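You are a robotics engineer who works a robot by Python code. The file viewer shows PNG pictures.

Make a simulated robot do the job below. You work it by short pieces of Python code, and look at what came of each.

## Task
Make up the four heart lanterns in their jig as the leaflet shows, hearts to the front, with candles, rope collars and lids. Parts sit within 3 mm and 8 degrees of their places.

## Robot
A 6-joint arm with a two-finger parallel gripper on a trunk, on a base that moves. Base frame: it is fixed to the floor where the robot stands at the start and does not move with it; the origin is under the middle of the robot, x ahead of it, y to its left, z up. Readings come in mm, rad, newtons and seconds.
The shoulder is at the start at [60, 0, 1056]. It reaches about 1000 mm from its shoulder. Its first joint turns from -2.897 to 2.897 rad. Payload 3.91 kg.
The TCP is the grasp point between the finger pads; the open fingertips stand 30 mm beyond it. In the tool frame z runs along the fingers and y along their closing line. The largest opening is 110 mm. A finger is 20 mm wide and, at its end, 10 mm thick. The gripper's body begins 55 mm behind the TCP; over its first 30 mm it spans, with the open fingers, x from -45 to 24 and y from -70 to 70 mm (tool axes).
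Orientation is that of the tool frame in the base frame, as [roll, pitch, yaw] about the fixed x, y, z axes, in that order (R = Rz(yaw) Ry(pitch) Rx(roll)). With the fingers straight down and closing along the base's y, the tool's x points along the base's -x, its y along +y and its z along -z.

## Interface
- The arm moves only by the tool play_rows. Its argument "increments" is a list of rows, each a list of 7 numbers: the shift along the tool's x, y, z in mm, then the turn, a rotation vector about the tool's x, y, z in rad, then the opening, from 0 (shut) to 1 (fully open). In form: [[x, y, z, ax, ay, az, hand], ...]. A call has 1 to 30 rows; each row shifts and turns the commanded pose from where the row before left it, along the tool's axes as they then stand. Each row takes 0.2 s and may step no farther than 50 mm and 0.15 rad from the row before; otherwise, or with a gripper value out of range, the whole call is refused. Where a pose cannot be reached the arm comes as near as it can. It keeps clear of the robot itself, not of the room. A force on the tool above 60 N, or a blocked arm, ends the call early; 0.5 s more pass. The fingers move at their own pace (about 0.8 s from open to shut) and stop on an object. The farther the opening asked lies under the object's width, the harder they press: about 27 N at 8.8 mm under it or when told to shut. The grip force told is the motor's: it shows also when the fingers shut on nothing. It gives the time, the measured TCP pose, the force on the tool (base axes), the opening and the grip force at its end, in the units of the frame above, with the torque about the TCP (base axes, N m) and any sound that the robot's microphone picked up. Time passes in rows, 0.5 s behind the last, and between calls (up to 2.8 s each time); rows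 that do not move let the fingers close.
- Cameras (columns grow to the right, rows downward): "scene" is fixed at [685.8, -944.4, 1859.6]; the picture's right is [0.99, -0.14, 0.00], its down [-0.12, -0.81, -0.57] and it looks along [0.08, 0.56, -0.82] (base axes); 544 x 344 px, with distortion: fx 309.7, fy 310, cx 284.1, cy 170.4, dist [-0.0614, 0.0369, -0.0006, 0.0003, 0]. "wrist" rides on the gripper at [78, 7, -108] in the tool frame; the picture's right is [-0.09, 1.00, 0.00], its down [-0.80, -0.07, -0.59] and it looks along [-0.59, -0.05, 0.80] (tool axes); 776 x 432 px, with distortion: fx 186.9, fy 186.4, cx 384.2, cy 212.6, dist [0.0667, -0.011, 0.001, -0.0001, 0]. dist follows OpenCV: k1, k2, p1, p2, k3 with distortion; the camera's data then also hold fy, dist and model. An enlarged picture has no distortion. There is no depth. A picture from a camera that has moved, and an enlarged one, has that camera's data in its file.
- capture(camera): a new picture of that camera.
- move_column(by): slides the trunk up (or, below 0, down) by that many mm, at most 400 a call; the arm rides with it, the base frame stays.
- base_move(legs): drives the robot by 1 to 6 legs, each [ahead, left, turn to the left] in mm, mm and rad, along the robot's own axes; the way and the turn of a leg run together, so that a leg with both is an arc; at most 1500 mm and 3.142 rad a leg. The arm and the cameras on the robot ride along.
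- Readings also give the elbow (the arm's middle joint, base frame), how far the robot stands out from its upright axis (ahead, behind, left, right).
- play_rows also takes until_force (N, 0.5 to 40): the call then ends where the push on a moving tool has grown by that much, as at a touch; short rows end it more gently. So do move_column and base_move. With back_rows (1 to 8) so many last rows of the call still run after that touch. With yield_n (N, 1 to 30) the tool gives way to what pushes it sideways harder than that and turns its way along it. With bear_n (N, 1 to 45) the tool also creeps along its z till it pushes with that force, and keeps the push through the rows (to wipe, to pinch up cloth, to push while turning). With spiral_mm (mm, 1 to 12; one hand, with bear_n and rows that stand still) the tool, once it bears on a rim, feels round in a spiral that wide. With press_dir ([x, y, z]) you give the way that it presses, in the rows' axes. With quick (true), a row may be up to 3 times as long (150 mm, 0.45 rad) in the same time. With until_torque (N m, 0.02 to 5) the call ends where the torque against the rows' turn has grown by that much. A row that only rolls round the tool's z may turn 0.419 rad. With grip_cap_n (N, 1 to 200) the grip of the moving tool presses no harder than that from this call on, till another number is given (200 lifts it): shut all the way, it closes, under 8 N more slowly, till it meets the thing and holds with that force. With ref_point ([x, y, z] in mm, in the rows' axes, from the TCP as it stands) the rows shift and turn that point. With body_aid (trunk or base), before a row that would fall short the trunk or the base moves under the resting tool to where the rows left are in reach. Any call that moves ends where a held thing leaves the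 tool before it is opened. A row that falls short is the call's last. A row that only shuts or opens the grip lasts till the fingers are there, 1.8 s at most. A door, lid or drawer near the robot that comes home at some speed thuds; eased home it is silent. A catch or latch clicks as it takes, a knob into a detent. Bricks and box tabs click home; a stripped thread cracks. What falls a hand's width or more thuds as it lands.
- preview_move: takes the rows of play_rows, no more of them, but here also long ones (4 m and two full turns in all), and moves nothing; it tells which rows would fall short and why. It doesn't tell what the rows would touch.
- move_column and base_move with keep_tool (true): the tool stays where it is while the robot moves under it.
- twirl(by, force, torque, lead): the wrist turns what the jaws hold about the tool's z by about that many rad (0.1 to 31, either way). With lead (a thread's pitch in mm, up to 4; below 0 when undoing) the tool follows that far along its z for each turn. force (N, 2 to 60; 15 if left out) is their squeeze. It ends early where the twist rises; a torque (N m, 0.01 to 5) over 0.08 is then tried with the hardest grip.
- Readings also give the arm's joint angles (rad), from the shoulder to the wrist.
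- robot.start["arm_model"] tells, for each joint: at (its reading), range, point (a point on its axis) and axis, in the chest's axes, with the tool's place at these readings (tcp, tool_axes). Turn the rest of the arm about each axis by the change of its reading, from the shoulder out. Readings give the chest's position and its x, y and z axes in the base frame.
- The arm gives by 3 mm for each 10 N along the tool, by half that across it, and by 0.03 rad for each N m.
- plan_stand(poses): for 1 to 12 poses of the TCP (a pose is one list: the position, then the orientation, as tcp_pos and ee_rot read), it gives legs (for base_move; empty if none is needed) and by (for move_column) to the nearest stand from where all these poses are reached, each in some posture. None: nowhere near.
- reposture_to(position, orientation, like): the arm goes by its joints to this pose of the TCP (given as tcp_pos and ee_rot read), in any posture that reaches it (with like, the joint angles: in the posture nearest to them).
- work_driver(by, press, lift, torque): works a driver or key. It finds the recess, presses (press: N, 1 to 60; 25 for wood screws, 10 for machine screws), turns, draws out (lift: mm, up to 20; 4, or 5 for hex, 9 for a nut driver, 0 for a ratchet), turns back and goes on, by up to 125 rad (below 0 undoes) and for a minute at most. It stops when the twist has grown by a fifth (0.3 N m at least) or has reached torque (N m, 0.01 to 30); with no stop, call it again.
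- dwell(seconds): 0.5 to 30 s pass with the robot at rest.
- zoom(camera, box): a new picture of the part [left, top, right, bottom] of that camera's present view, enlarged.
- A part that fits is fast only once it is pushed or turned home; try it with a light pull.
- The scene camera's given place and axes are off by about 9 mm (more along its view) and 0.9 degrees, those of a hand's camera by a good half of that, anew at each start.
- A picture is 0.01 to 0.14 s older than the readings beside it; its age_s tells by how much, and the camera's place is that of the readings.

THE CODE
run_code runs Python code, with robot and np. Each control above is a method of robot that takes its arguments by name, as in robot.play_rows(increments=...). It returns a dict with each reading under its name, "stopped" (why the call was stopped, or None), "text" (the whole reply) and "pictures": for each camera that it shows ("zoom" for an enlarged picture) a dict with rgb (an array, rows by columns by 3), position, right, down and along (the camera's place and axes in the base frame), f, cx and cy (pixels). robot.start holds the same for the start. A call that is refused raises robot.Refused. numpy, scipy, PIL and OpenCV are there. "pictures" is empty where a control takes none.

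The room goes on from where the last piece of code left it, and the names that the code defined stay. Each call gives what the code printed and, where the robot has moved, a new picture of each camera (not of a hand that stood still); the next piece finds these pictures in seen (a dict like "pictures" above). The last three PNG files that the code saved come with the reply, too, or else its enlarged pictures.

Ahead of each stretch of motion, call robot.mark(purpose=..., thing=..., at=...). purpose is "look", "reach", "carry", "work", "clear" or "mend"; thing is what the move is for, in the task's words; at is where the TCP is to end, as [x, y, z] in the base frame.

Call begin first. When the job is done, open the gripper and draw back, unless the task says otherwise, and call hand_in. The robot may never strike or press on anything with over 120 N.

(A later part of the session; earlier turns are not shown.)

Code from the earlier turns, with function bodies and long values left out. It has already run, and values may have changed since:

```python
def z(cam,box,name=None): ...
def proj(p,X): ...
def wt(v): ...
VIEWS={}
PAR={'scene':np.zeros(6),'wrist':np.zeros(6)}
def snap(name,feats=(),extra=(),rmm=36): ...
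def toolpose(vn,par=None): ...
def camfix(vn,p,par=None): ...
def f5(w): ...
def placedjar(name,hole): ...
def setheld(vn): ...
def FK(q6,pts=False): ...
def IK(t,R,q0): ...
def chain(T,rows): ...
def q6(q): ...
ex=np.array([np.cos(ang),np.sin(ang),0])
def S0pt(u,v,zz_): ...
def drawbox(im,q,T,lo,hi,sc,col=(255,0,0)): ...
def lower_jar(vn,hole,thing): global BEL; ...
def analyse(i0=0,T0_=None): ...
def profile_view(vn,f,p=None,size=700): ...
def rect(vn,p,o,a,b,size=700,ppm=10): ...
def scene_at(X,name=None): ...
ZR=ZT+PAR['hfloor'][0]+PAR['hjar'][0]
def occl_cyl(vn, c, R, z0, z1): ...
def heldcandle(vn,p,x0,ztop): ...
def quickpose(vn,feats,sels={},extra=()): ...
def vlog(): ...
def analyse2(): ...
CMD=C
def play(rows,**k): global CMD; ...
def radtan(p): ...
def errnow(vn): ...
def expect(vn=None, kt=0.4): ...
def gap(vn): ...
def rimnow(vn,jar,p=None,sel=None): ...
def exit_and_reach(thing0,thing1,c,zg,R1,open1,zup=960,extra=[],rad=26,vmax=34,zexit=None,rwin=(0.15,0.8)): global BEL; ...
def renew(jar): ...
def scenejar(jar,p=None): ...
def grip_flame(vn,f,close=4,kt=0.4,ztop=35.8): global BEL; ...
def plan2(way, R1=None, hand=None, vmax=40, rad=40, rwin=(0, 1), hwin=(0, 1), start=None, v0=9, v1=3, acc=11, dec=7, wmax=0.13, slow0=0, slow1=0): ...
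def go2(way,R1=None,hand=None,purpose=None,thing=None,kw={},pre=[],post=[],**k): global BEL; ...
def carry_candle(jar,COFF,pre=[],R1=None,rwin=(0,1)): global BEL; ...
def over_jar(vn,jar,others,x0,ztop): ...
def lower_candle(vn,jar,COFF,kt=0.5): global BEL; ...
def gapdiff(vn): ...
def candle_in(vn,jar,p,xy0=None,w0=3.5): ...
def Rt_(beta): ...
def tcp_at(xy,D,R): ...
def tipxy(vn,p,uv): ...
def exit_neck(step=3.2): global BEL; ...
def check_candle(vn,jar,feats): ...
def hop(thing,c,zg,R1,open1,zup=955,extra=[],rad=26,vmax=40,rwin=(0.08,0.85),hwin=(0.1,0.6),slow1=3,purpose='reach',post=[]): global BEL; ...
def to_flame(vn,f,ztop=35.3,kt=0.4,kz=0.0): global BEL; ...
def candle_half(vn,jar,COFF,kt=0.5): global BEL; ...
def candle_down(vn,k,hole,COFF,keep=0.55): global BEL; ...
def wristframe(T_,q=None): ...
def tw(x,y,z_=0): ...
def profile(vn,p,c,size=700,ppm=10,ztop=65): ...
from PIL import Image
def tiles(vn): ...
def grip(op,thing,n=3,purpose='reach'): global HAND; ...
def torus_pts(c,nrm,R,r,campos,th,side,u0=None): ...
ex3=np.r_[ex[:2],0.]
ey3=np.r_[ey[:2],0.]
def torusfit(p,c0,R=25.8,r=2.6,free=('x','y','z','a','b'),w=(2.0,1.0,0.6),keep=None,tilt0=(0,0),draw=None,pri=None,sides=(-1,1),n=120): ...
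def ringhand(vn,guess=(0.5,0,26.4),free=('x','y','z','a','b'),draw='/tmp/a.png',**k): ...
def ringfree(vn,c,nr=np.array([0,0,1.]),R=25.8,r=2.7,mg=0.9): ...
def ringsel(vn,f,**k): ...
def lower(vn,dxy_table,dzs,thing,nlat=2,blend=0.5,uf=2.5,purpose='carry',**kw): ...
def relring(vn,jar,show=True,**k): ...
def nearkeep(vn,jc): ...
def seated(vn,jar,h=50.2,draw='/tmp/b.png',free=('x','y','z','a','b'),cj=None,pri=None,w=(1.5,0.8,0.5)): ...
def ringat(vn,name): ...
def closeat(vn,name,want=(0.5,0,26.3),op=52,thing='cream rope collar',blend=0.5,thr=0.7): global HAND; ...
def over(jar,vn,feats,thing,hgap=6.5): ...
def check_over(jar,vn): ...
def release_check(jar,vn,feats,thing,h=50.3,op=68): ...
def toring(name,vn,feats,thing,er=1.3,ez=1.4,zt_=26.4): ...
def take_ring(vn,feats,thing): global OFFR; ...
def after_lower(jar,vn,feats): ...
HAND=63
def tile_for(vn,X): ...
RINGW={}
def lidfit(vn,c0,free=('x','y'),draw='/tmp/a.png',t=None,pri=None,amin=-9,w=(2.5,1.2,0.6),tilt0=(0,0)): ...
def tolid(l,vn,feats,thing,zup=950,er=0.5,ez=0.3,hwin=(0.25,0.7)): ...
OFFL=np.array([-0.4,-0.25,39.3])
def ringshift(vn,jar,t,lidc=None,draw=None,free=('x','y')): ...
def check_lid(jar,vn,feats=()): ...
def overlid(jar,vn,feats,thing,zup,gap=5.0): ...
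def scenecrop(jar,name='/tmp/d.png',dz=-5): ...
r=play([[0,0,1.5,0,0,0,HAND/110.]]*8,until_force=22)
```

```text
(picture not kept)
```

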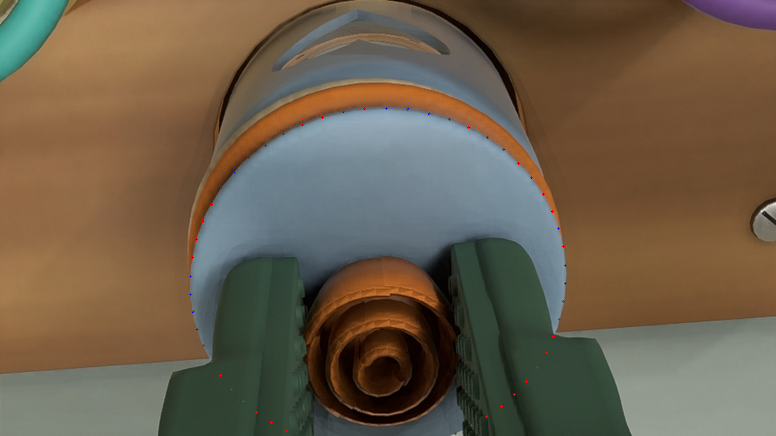

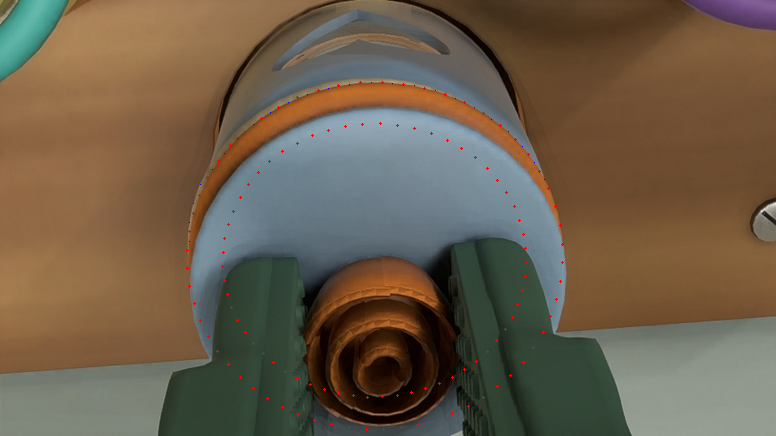

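```python
robot.mark(purpose='clear',thing='blue lid',at=[float(x) for x in toolpose('w115')[0]])
r=play([[0,0,-6.0,0,0,0,HAND/110.],[0,0,0,0,0,0,HAND/110.],[0,0,0,0,0,0,34/110.]]); HAND=34
def lid_done(jar,vn,feats=()):
    quickpose(vn,list(feats),extra=[[325,128,465,207]]) if feats else snap(vn,[],extra=[[325,128,465,207]])
    f=lidfit(vn,np.r_[RINGW[jar]['jar'],ZR+2.4],amin=-40,free=('x','y','z','a','b'),pri={'z':1.0,'a':2.0,'b':2.0},draw='/tmp/a.png',w=(1.5,0.8,0.5))
    g=ringshift(vn,jar,VIEWS[vn]['tiles'][-1],lidc=f['c'])
    print('lid - seen jar',np.round(f['q'][:2]-g['q'][:2],2),'edge above rim %.2f'%(f['c'][2]-ZR),'tilt',np.round(f['q'][3:5],1),'tool-CMD',np.round(wt(toolpose(vn)[0])-wt(CMD[0]),2))
    return f
f=lid_done('blue','w116',['lidY'])
```

```text
t 278.9 tcp [713.3, -364.7, 930.8] rot [-3.133, 0.003, -2.402] F [-0.4, -0.2, 0.0] T [0.03, -0.01, -0.01] open 33.7 grip 0.2 stopped None mean force: [0.48, -0.3, 0.85]
w116 pose corr [ 0.17  0.29 -0.13  0.07 -0.28 -0.27] lidY:120/0.15
w116 lid in tool [-0.71 -0.48 35.  ] q [-0.15 -0.06  0.44 -0.16 -0.43 25.41  2.17] N 49 med 0.03
w116 blue ring seen - stored [-0.24  0.06  0.  ] N 47 med 0.03
lid - seen jar [ 0.09 -0.11] edge above rim 2.84 tilt [-0.2 -0.4] tool-CMD [-0.81 -1.08  2.43]
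at 279 s; pictures: scene, wrist, a.png, a.png
```

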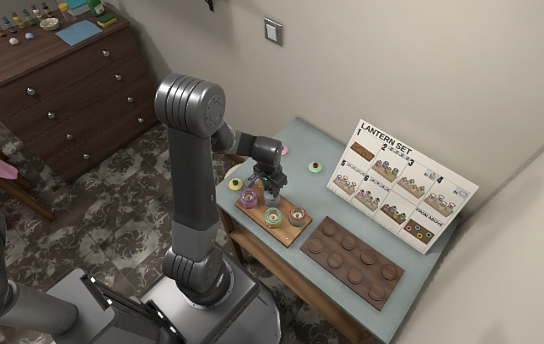

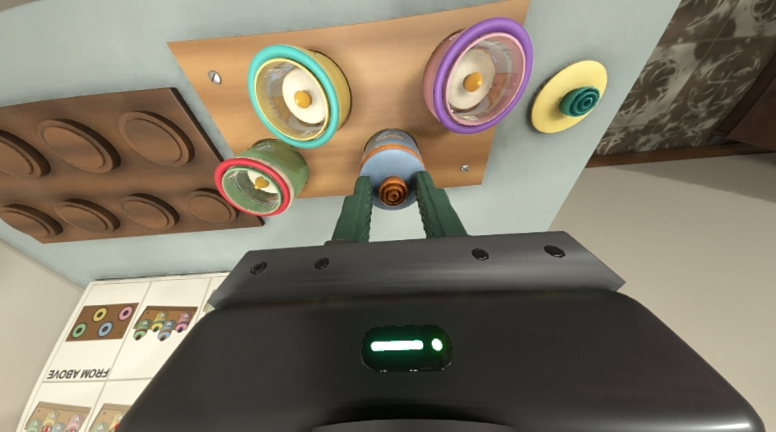

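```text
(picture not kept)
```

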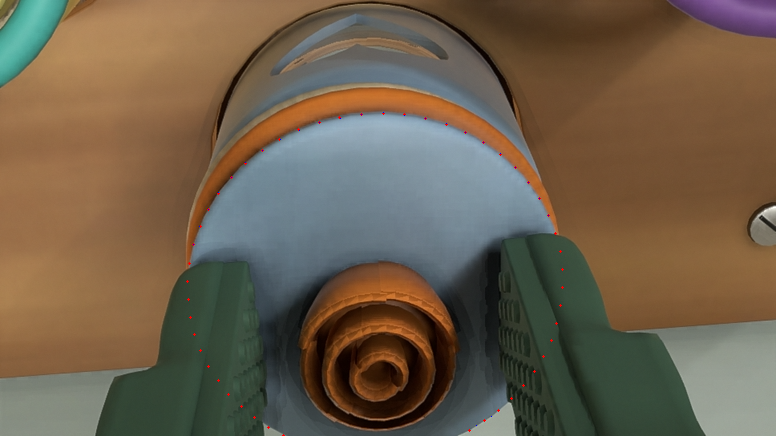

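```python
f=tolid('lidP','w117',['lidG'],'pink lid',zup=968,er=0.5,ez=0.6)
```

```text
t 282.7 tcp [779.3, -117.7, 863.3] rot [-3.133, 0.003, -2.402] F [0.4, -0.2, -0.3] T [0.05, -0.01, 0.0] open 33.7 grip 0.0 stopped None
   rows 15 err [-0.34 -0.6   1.  ] mrad [-4.34 -8.    3.09]
w117 pose corr [-0.04  0.48 -0.61  0.25  0.41  0.  ] lidP:73/0.17 lidG:112/0.17
errnow [-0.71  0.59  0.48]
tips above table 12.88
w117 lid in tool [-1.08 -0.03 38.12] q [ 0.11 -0.15  0.    0.    0.   25.41  2.17] N 47 med 0.06
at 283 s; pictures: scene, wrist, a.png, a.png
```

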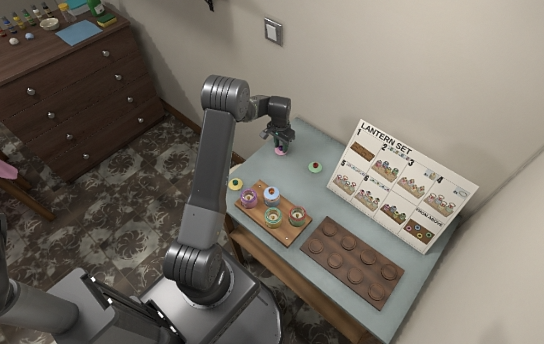

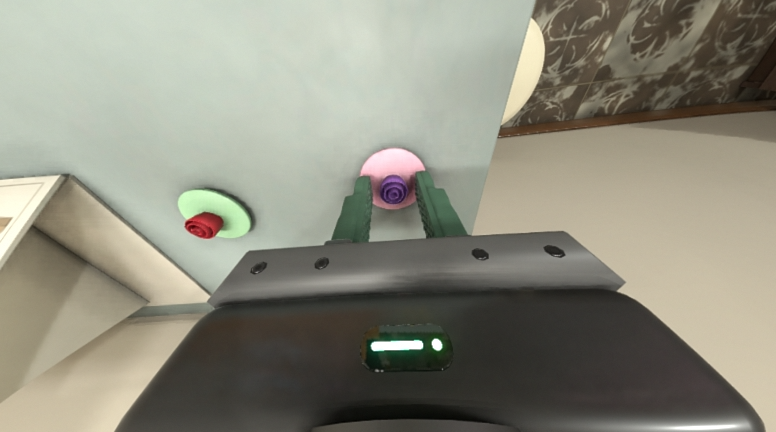

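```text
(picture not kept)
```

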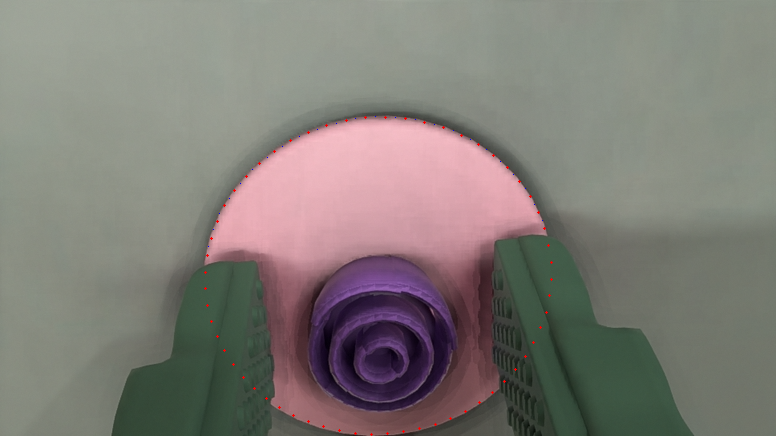

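```python
def take_lid(vn,thing,f0,op=12.5):
    global OFFL
    r=grip(op,thing,n=2)
    snap(vn,[],extra=[[320,125,470,209]]); tp,tR=toolpose(vn)
    f=lidfit(vn,tp+tR.apply([f0['off'][0],-0.2,f0['off'][2]-0.1]),amin=-40,free=('x','y','z','a'),pri={'z':0.4,'a':1.0},draw='/tmp/c.png',w=(1.5,0.8,0.5))
    OFFL=f['off'].copy()
    return 18.5<r['opening']<21.5 and r['gripper_force']>10 and f['med']<0.2 and abs(f['q'][3])<2
if take_lid('w118','pink lid',f):
    d,f=overlid('pink','w119',['lidY'],'pink lid',zup=966)
```

```text
t 283.7 tcp [780.1, -118.5, 862.9] rot [-3.131, 0.001, -2.402] F [-0.3, 0.3, 0.8] T [0.02, 0.01, -0.02] open 19.5 grip 21.1 stopped None mean force: [-0.08, -0.33, 0.26]
w118 lid in tool [-0.97 -0.04 37.65] q [-0.16 -0.1   0.37 -0.05  0.   25.41  2.17] N 67 med 0.07
t 287.0 tcp [628.2, -363.1, 940.3] rot [-3.133, -0.001, -2.405] F [0.2, 0.3, 0.3] T [0.05, -0.05, -0.02] open 19.5 grip 21.5 stopped None
   rows 15 err [-2.4  -0.86  0.51] mrad [-7.04 -5.03  0.11]
w119 pose corr [-0.58 -0.25 -0.06 -0.06  0.31  0.33] lidY:120/0.11
w119 lid in tool [-0.85 -0.05 37.61] q [ 0.01 -0.12  0.04  0.13  0.   25.41  2.17] N 63 med 0.05
lid - stored jar [-0.61 -2.8 ] lid edge above rim 10.67 tool-CMD [-0.94 -2.65  0.87]
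w119 pink ring seen - stored [-0.16  0.24  0.  ] N 31 med 0.01
lid - seen jar [-0.46 -3.04]
at 287 s; pictures: scene, wrist, a.png, a.png, b.png
```

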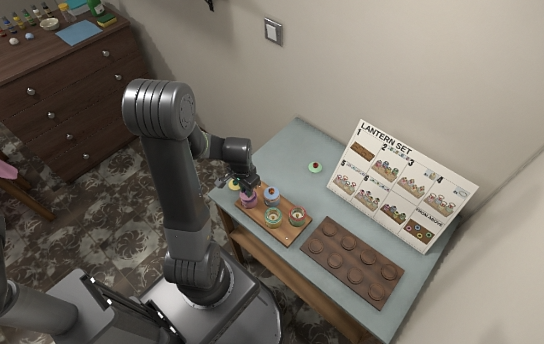

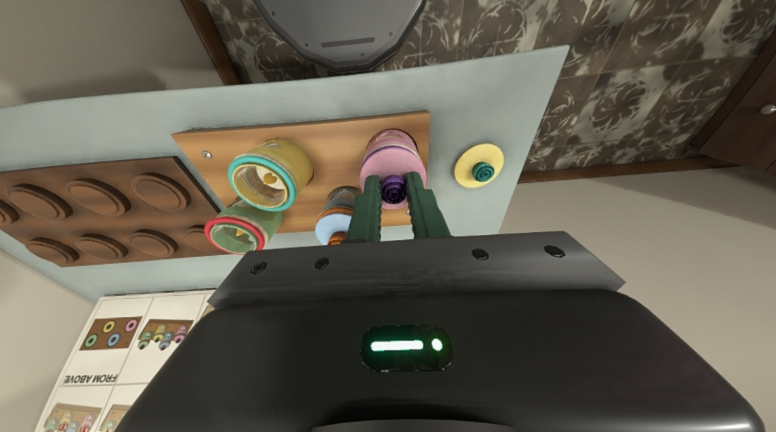

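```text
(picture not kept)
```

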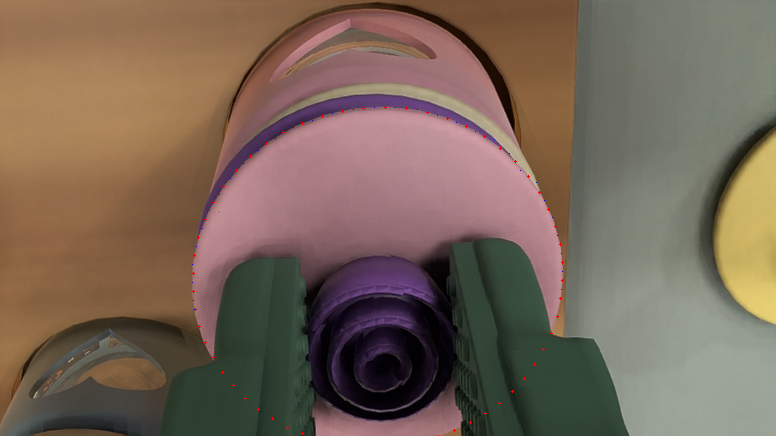

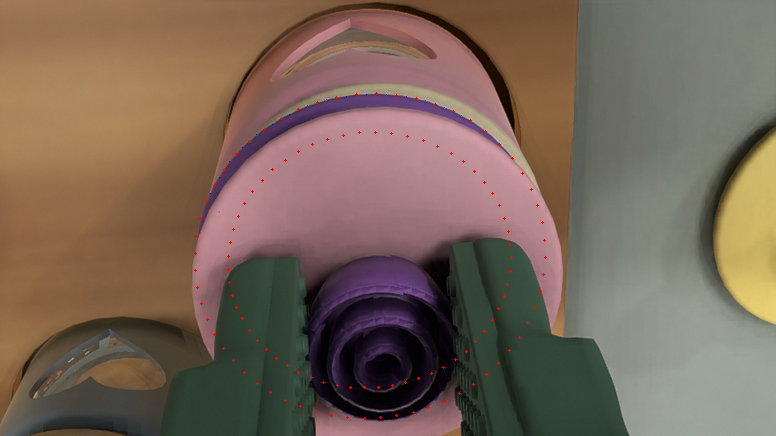

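```python
r=lower('w119',(0.5,3.0),[1.2,1.4,1.2],'pink lid',nlat=2,uf=4.0,blend=0.65)
d,f=check_lid('pink','w120',['lidY'])
```

```text
lateral cmd (table) [0.26 1.64]
t 288.0 tcp [630.1, -362.3, 937.0] rot [-3.133, 0.0, -2.405] F [1.0, -0.4, 0.3] T [0.02, -0.04, 0.0] open 19.5 grip 21.6 stopped None
w120 pose corr [-0.22 -0.47 -0.28 -0.34  0.01  0.21] lidY:120/0.06
w120 lid in tool [-0.87 -0.07 37.55] q [ 0.03 -0.11  0.1   0.19  0.   25.41  2.17] N 64 med 0.05
lid - stored jar [-0.33 -0.54] lid edge above rim 6.53 tool-CMD [-0.91 -2.08  0.47]
w120 pink ring seen - stored [-0.47  0.25  0.  ] N 42 med 0.02
lid - seen jar [ 0.14 -0.79]
at 288 s; pictures: scene, wrist, a.png, a.png, b.png
```

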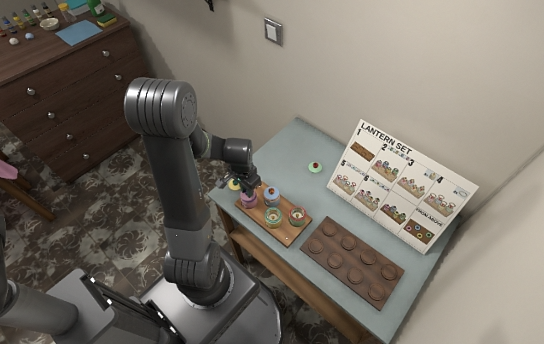

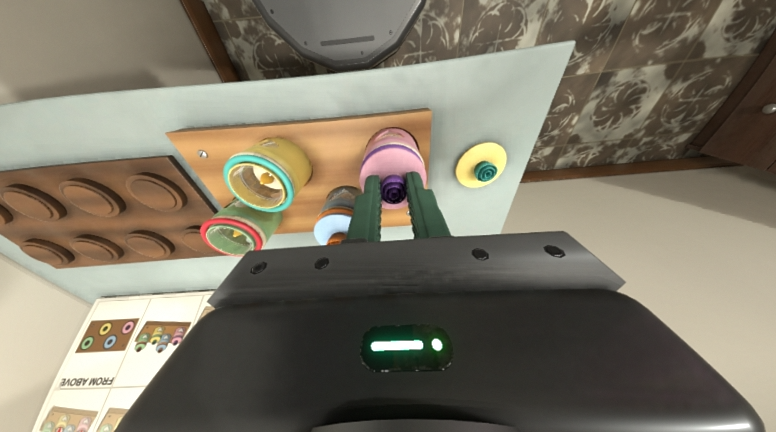

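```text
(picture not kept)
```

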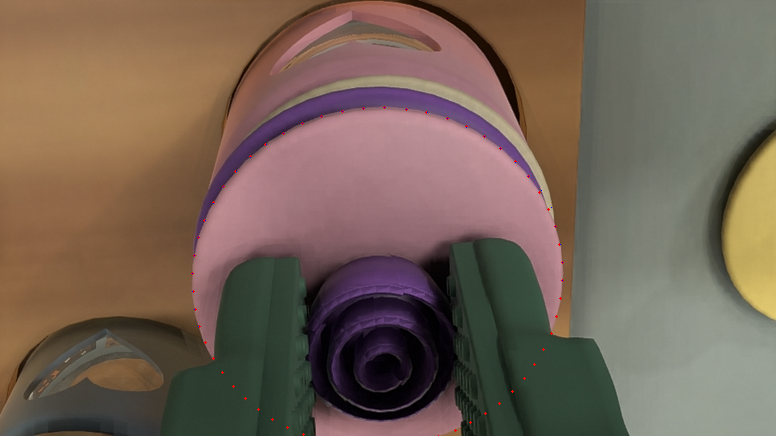

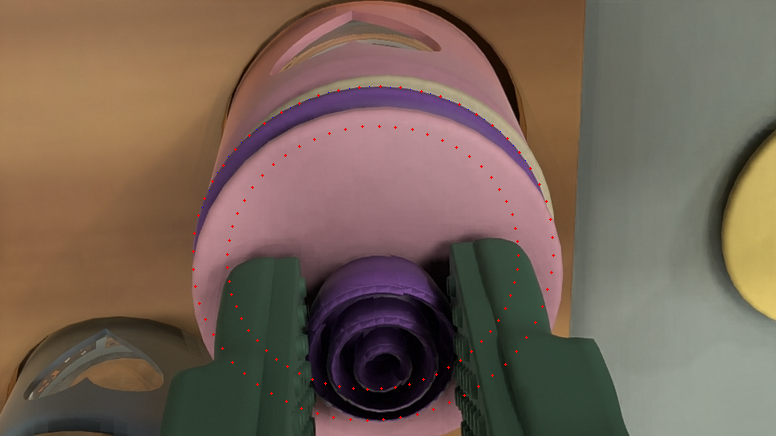

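```python
robot.mark(purpose='carry',thing='pink lid',at=[float(x) for x in toolpose('w120')[0]-[0,0,4.2]])
r=play([[0,0,1.0,0,0,0,HAND/110.]]*8,until_force=4.0)
d,f=check_lid('pink','w121',['lidY'])
```

```text
t 290.1 tcp [630.0, -362.6, 932.2] rot [-3.138, 0.0, -2.404] F [-1.0, 1.2, 1.3] T [0.07, 0.0, -0.01] open 19.5 grip 21.5 stopped stopped in row 8: the force on the tool changed by as much as was asked; the commanded pose now lies on the row's line, as far along as the tool got
w121 pose corr [ 0.05  0.16  0.05  0.17 -0.04 -0.06] lidY:120/0.11
w121 lid in tool [-0.84  0.01 37.47] q [-0.06 -0.13  0.19 -0.21  0.   25.41  2.17] N 62 med 0.06
lid - stored jar [-0.07 -0.29] lid edge above rim 2.86 tool-CMD [-0.39 -1.85  0.52]
w121 pink ring seen - stored [-0.04 -0.06  0.  ] N 42 med 0.03
lid - seen jar [-0.03 -0.23]
at 290 s; pictures: scene, wrist, a.png, a.png, b.png
```

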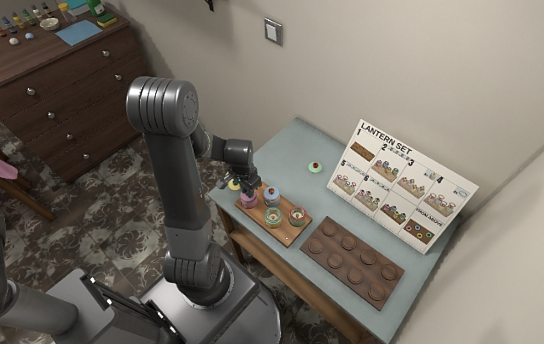

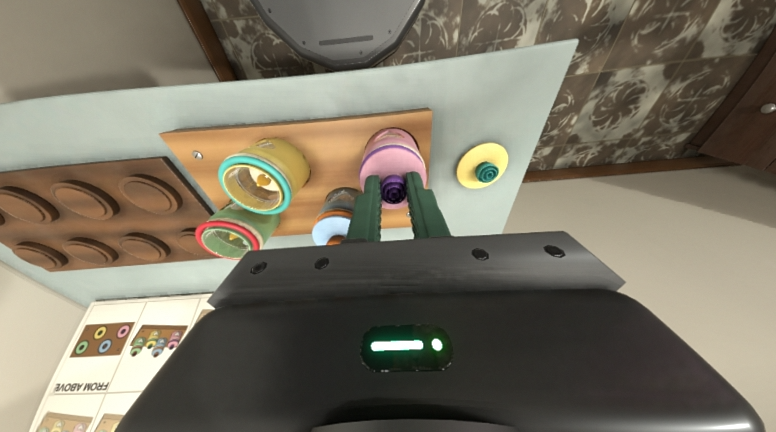

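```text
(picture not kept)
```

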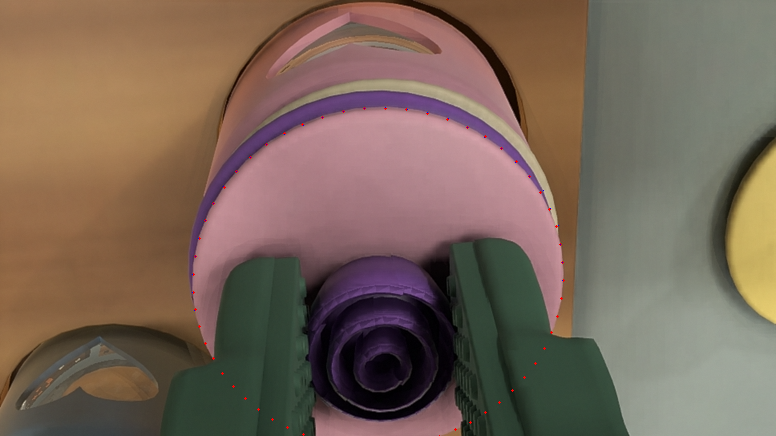

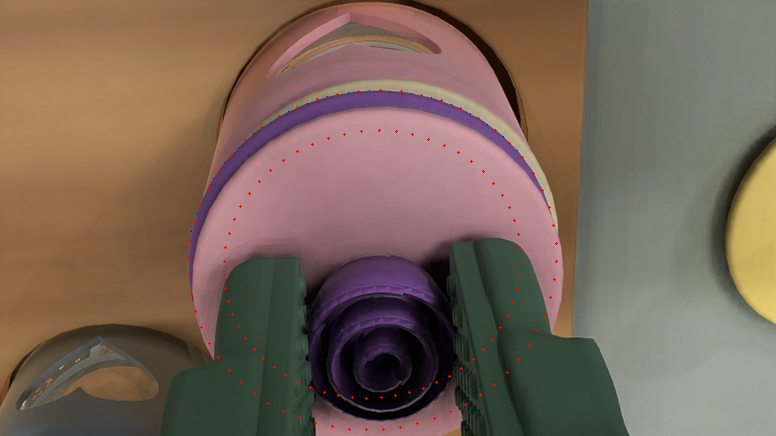

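```python
def press_release(jar,vn0,vn1,vn2,feats,thing):
    global HAND
    robot.mark(purpose='work',thing=thing,at=[float(x) for x in toolpose(vn0)[0]-[0,0,0.5]])
    r=play([[0,0,1.5,0,0,0,HAND/110.]]*7,until_force=14)
    print([l for l in r['text'].split('\n') if 'sound' in l or 'click' in l])
    d,f=check_lid(jar,vn1,feats)
    if not r['stopped'] or f['c'][2]-ZR>3.4 or r['contact_force'][2]>5: print('look first'); return None
    grip(34,thing,n=1,purpose='clear')
    return lid_done(jar,vn2,feats)
f=press_release('pink','w121','w122','w123',['lidY'],'pink lid')
```

```text
t 291.6 tcp [629.9, -362.6, 932.2] rot [-3.138, 0.0, -2.404] F [-0.3, 1.1, 1.1] T [0.05, 0.0, 0.05] open 19.5 grip 21.6 stopped stopped in row 5: the force on the tool changed by as much as was asked; the commanded pose now lies on the row's line, as far along as the tool got
[]
w122 pose corr [ 0.05  0.16  0.03  0.16 -0.05 -0.06] lidY:120/0.11
w122 lid in tool [-0.84  0.07 37.41] q [-0.11 -0.13  0.25 -0.23  0.   25.41  2.17] N 62 med 0.06
lid - stored jar [-0.22 -0.34] lid edge above rim 2.85 tool-CMD [-0.49 -1.9   0.44]
w122 pink ring seen - stored [-0.2 -0.1  0. ] N 42 med 0.03
lid - seen jar [-0.02 -0.24]
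t 293.0 tcp [631.0, -363.1, 931.5] rot [-3.138, 0.0, -2.404] F [1.3, 0.1, 0.5] T [0.01, 0.03, -0.02] open 34.3 grip 0.1 stopped None mean force: [-0.63, 0.36, 0.26]
w123 pose corr [ 0.48 -0.05 -0.07 -0.01 -0.32 -0.21] lidY:120/0.11
w123 lid in tool [ 0.57  0.81 34.92] q [-0.38 -1.09  1.94 -2.01 -0.64 25.41  2.17] N 53 med 0.07
w123 pink ring seen - stored [ 0.01 -0.09  0.  ] N 38 med 0.02
lid - seen jar [-0.39 -1.  ] edge above rim 4.34 tilt [-2.  -0.6] tool-CMD [ 0.11 -1.2  -0.55]
at 293 s; pictures: scene, wrist, b.png, a.png, a.png
```

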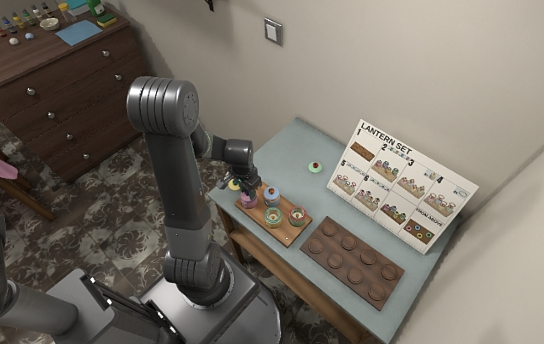

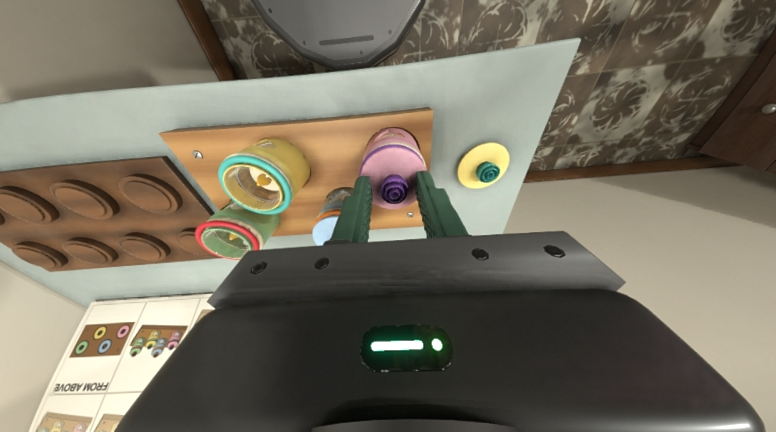

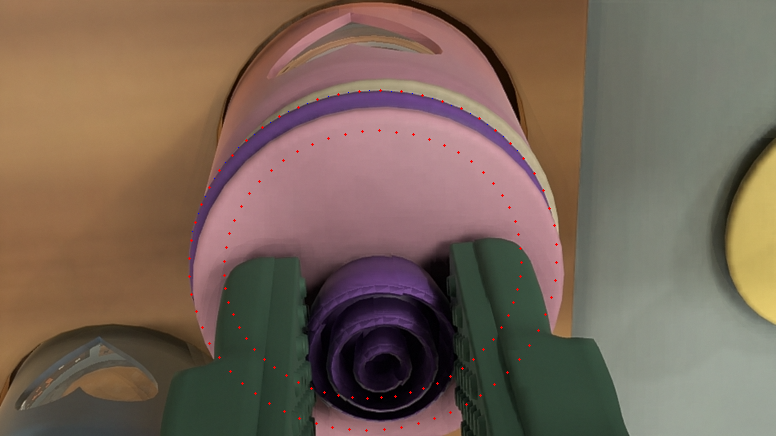

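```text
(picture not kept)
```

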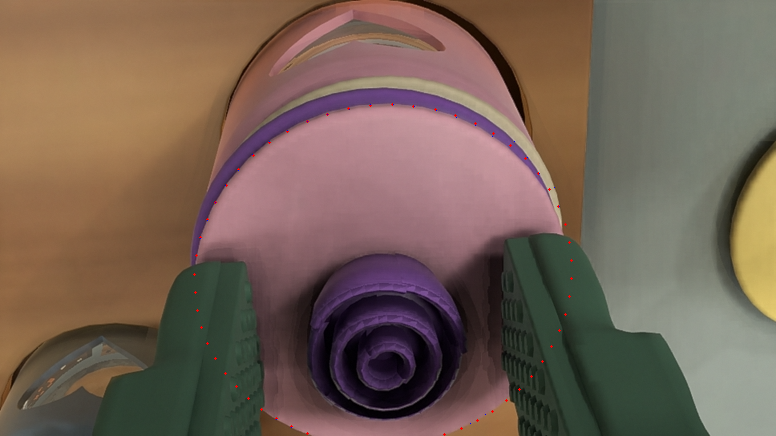

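```python
snap('w123b',[],extra=[[320,135,470,219]]); PAR['v_w123b']=PAR['v_w123'].copy()
f=lidfit('w123b',np.r_[RINGW['pink']['jar'],ZR+2.7]-0.25*ey3,amin=-40,free=('x','y','z','a'),pri={'z':1.0,'a':2.0},draw='/tmp/a.png',w=(0.6,0.5,0.4))
scenecrop('pink')
```

```text
w123b lid in tool [-0.21  0.56 36.6 ] q [-0.12 -0.07 -0.04 -0.34  0.   25.41  2.17] N 72 med 0.04
at 293 s; pictures: a.png, d.png
```

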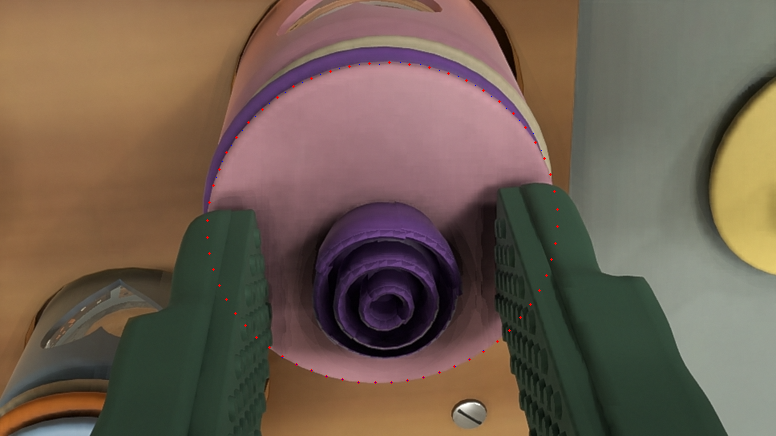

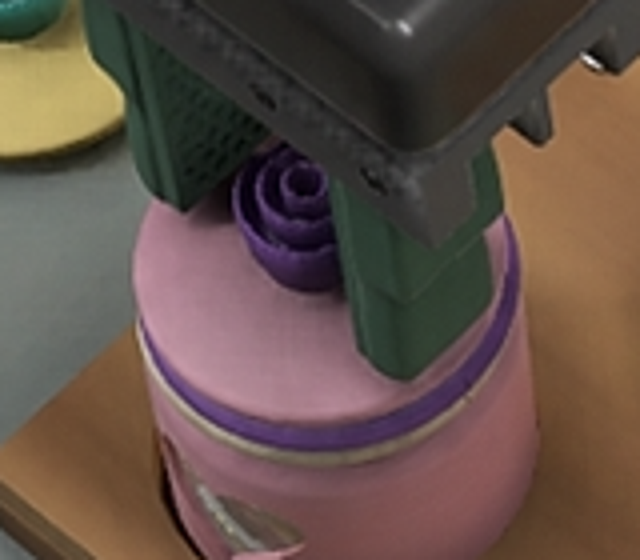

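```python
f=tolid('lidY','w124',[],'yellow lid',zup=972,er=0.0,ez=0.0)
```

```text
t 295.7 tcp [579.1, -266.3, 862.1] rot [-3.138, 0.0, -2.404] F [0.1, 0.2, -0.6] T [0.03, 0.02, 0.0] open 34.3 grip 0.1 stopped None
   rows 11 err [-2.42  0.06 -0.8 ] mrad [-2.66 -2.41  1.1 ]
w124 pose corr [-0.26 -0.3  -0.22 -0.07  0.06 -0.  ] lidY:72/0.05
errnow [-0.79  2.25 -1.39]
tips above table 11.61
w124 lid in tool [-1.98 -1.32 36.86] q [-0.01  0.05  0.    0.    0.   25.41  2.17] N 45 med 0.05
at 296 s; pictures: scene, wrist, a.png, a.png
```

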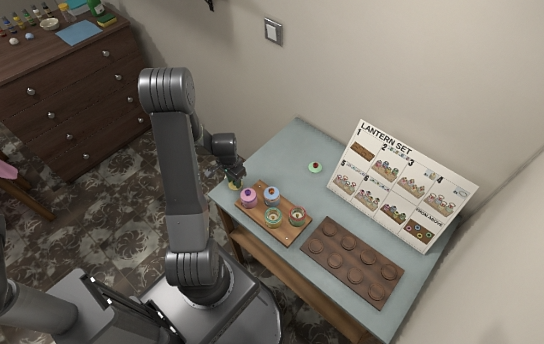

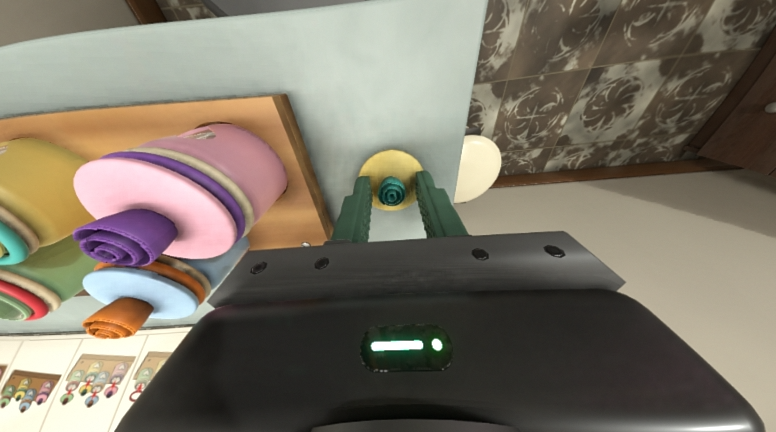

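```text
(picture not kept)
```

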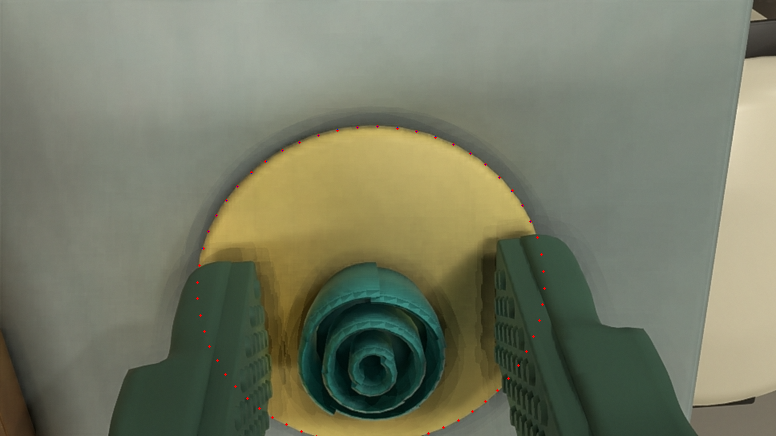

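```python
p=z('wrist',[50,110,300,345],'/tmp/side.png')
if take_lid('w125','yellow lid',f):
    d,f=overlid('yellow','w126',[],'yellow lid',zup=976)
Image.open('/tmp/side.png').save('/tmp/side.png')
```

```text
t 296.6 tcp [578.9, -266.2, 862.5] rot [-3.136, -0.002, -2.404] F [-1.2, 0.8, 2.2] T [0.0, 0.09, 0.02] open 19.4 grip 20.9 stopped None mean force: [-0.07, 0.3, 0.47]
w125 lid in tool [-2.18  0.08 36.84] q [-0.28  0.2  -0.09  0.36  0.   25.41  2.17] N 61 med 0.04
t 299.8 tcp [709.9, -451.2, 937.9] rot [-3.136, -0.002, -2.404] F [-0.5, -1.4, -0.3] T [0.01, -0.02, 0.01] open 19.4 grip 21.5 stopped None
   rows 14 err [-0.23  1.64 -1.08] mrad [-5.49 -2.28  1.11]
w126 lid in tool [-2.16  0.03 36.87] q [ 0.05 -0.02 -0.03  1.13  0.   25.41  2.17] N 61 med 0.04
lid - stored jar [-0.3   0.71] lid edge above rim 8.83 tool-CMD [-0.54  0.76 -0.9 ]
w126 yellow ring seen - stored [-0.32  0.63  0.  ] N 47 med 0.04
lid - seen jar [0.02 0.08]
at 300 s; pictures: scene, wrist, a.png, b.png, side.png
```

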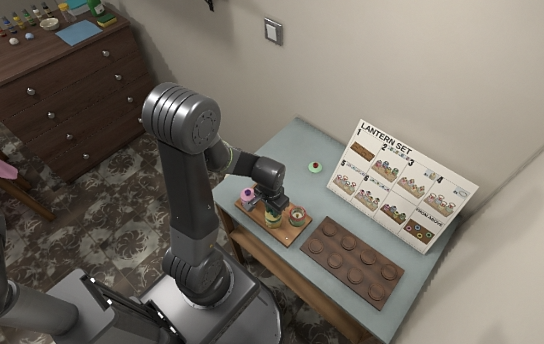

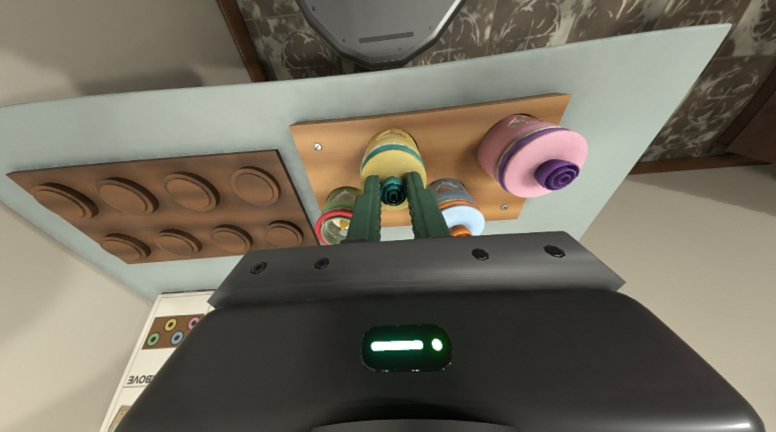

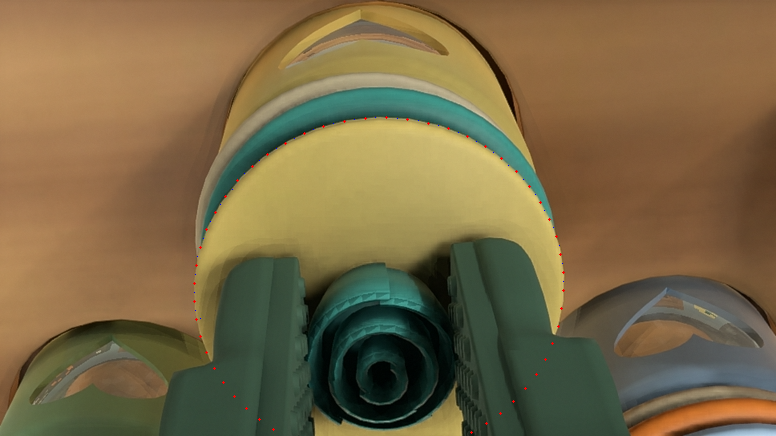

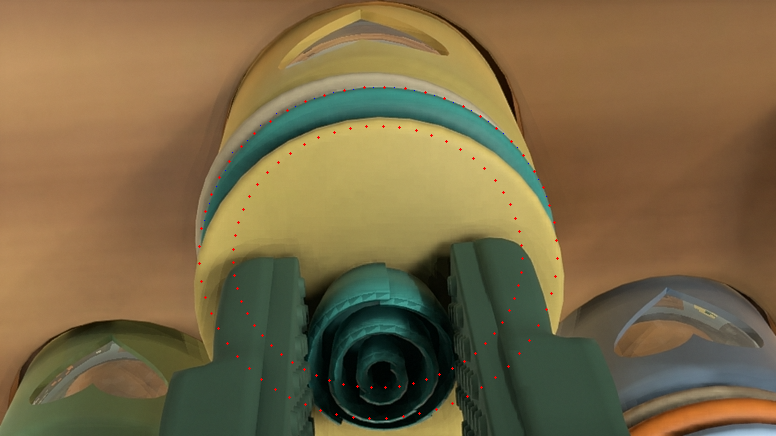

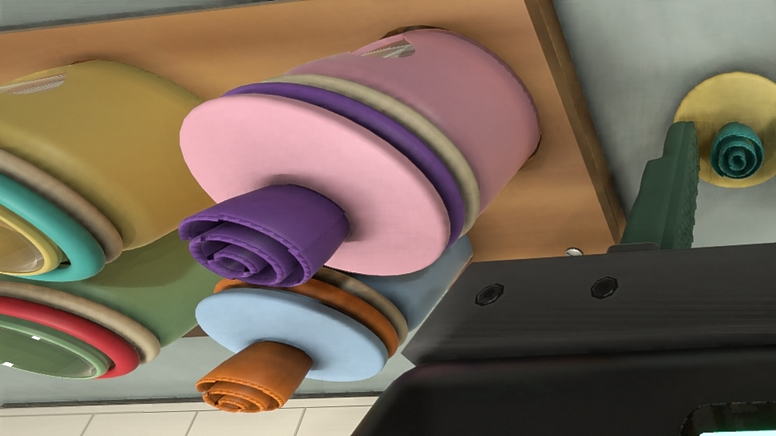

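```python
robot.mark(purpose='work',thing='yellow lid',at=[float(x) for x in toolpose('w126')[0]-[0,0,6.3]])
r=play([[0,0,dz,0,0,0,HAND/110.] for dz in [1.5,1.5,1.2,1.2,1.2,1.2,1.5,1.5,1.5,1.5,1.5]],until_force=14)
print([l for l in r['text'].split('\n') if 'sound' in l or 'click' in l])
d,f=check_lid('yellow','w127')
scenecrop('yellow')
```

```text
t 302.4 tcp [709.3, -451.8, 932.6] rot [-3.136, -0.002, -2.404] F [0.1, -0.2, 1.7] T [0.06, 0.02, -0.01] open 19.4 grip 21.7 stopped stopped in row 10: the force on the tool changed by as much as was asked; the commanded pose now lies on the row's line, as far along as the tool got
[]
w127 lid in tool [-2.15  0.03 36.85] q [ 0.05 -0.03 -0.    0.92  0.   25.41  2.17] N 61 med 0.03
lid - stored jar [-1.72  0.04] lid edge above rim 3.15 tool-CMD [-1.94  0.11 -0.21]
w127 yellow ring seen - stored [-1.38  0.2   0.  ] N 41 med 0.13
lid - seen jar [-0.34 -0.16]
at 302 s; pictures: scene, wrist, a.png, b.png, d.png
```

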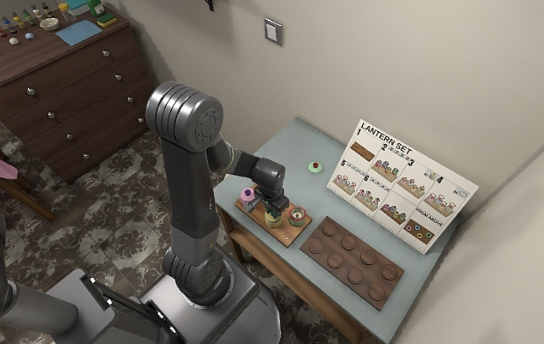

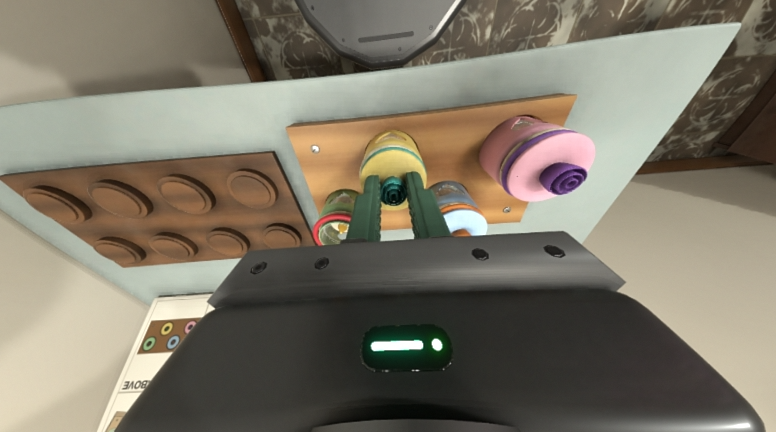

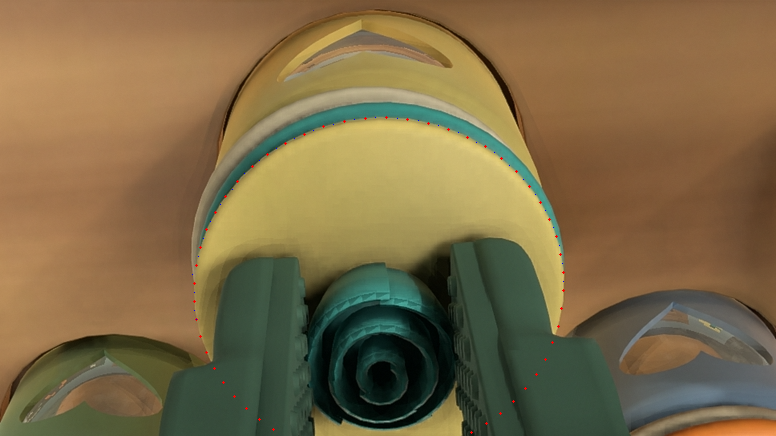

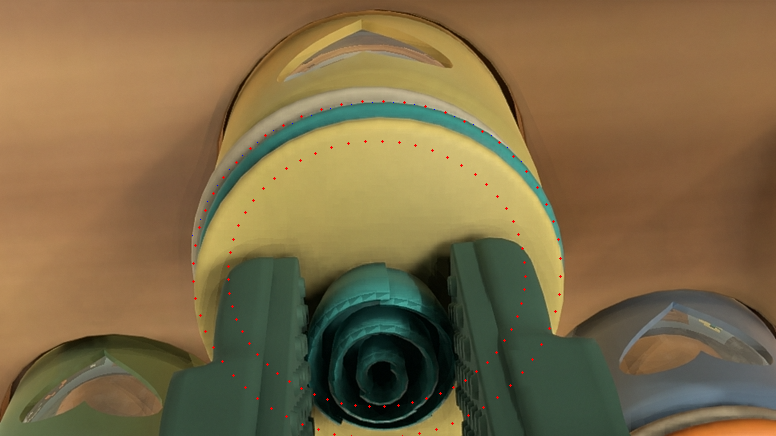

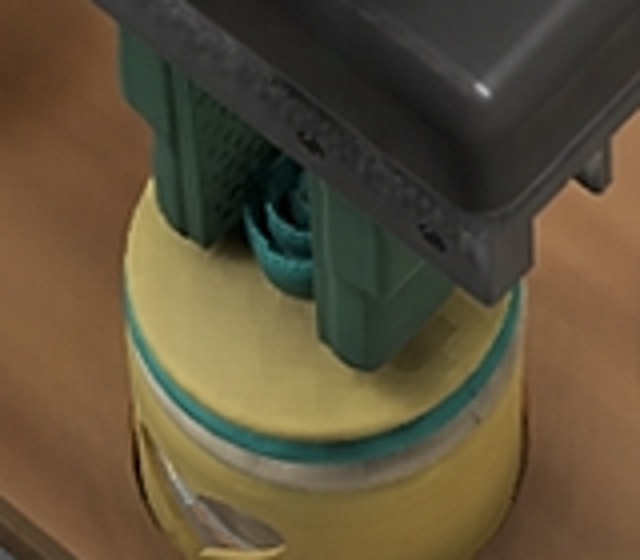

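```python
grip(34,'yellow lid',n=1,purpose='clear')
snap('w128',[],extra=[[320,135,470,219]])
g=ringshift('w128','yellow',VIEWS['w128']['tiles'][-1],lidc=np.r_[RINGW['yellow']['jar']-1.4*ex[:2],ZR+2.7])
f=lidfit('w128',np.r_[RINGW['yellow']['jar'],ZR+2.7]+(g['q'][0]-0.2)*ex3+(g['q'][1])*ey3,amin=-40,free=('x','y','z','a'),pri={'z':1.0,'a':2.0},draw='/tmp/b.png',w=(0.7,0.5,0.4))
print('edge above rim',f['c'][2]-ZR)
if f['c'][2]-ZR<3.8 and abs(f['q'][3])<2.5:
    f=tolid('lidG','w129',[],'green lid',zup=972,er=0.0,ez=0.3)
```

```text
t 302.9 tcp [709.6, -451.4, 932.2] rot [-3.137, -0.003, -2.403] F [-0.3, 0.6, 0.1] T [-0.02, 0.01, -0.03] open 34.7 grip 0.1 stopped None mean force: [-0.24, -0.01, 0.35]
w128 yellow ring seen - stored [-1.58  0.24  0.  ] N 40 med 0.13
w128 lid in tool [-1.83 -0.04 37.1 ] q [-0.03 -0.04 -0.19  0.55  0.   25.41  2.17] N 73 med 0.03
edge above rim 2.505516236029166
t 306.6 tcp [905.7, -222.2, 861.4] rot [-3.137, -0.003, -2.403] F [0.2, -0.1, -0.1] T [0.01, -0.01, -0.01] open 34.7 grip 0.0 stopped None
   rows 16 err [-0.61  1.42 -1.2 ] mrad [-5.42 -0.87  2.11]
w129 pose corr [-0.32  0.33 -0.13  0.05  0.08 -0.  ] lidG:74/0.08
errnow [ 0.37  1.87 -0.94]
tips above table 11.76
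w129 lid in tool [ 0.22 -1.81 37.01] q [ 0.09 -0.01  0.    0.    0.   25.41  2.17] N 47 med 0.07
at 307 s; pictures: scene, wrist, b.png, a.png, a.png
```

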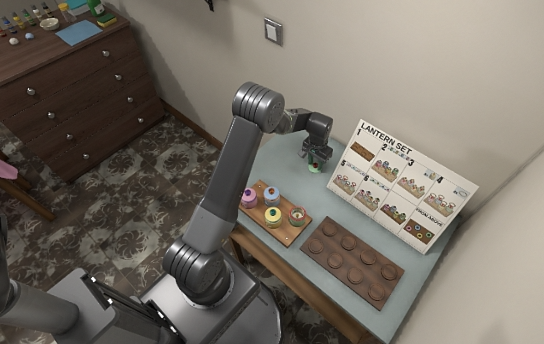

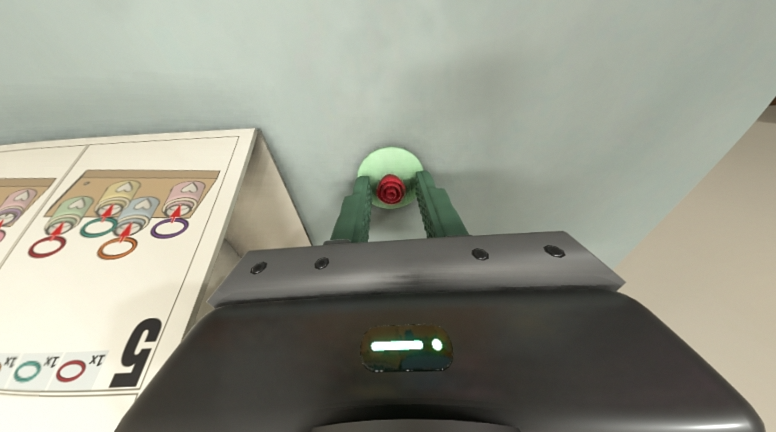

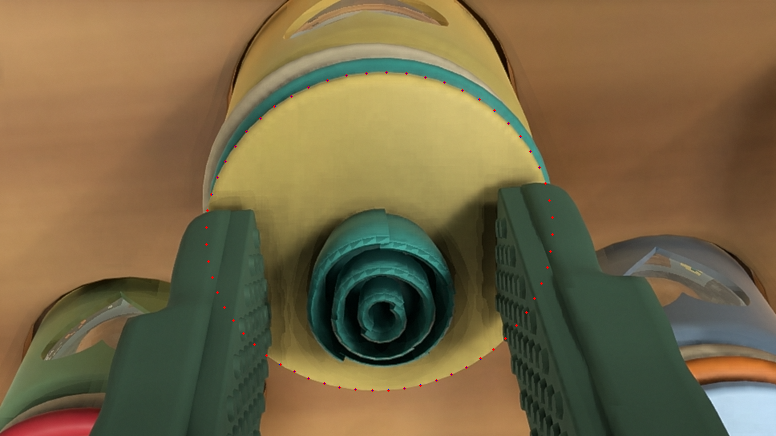

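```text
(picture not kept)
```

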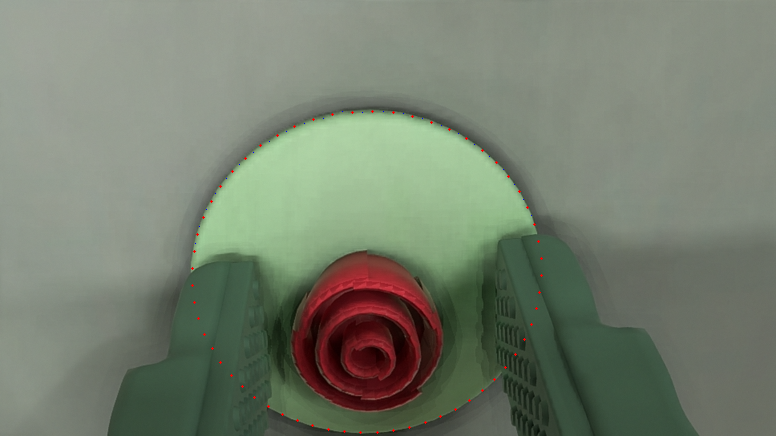

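```python
if take_lid('w130','green lid',f):
    d,f=overlid('green','w131',[],'green lid',zup=964)
```

```text
t 307.8 tcp [905.7, -222.8, 862.7] rot [-3.139, -0.001, -2.403] F [0.4, -0.6, 0.1] T [0.0, -0.01, -0.02] open 19.6 grip 21.0 stopped None mean force: [-0.04, -0.08, 0.2]
w130 lid in tool [ 0.17  0.24 36.39] q [-0.44  0.05  0.52 -0.01  0.   25.41  2.17] N 67 med 0.04
t 310.9 tcp [797.8, -454.0, 937.1] rot [-3.139, -0.001, -2.403] F [-1.0, 0.5, -0.5] T [-0.01, 0.0, 0.03] open 19.6 grip 21.7 stopped None
   rows 14 err [ 0.98  0.01 -1.42] mrad [-2.59 -1.    2.1 ]
w131 lid in tool [ 0.35  0.22 36.4 ] q [ 0.02 -0.19 -0.01  0.22  0.   25.41  2.17] N 65 med 0.05
lid - stored jar [0.77 0.34] lid edge above rim 8.23 tool-CMD [ 0.66  0.57 -1.52]
w131 green ring seen - stored [-0.03  0.28  0.  ] N 48 med 0.03
lid - seen jar [0.8  0.07]
at 311 s; pictures: scene, wrist, c.png, a.png, b.png
```

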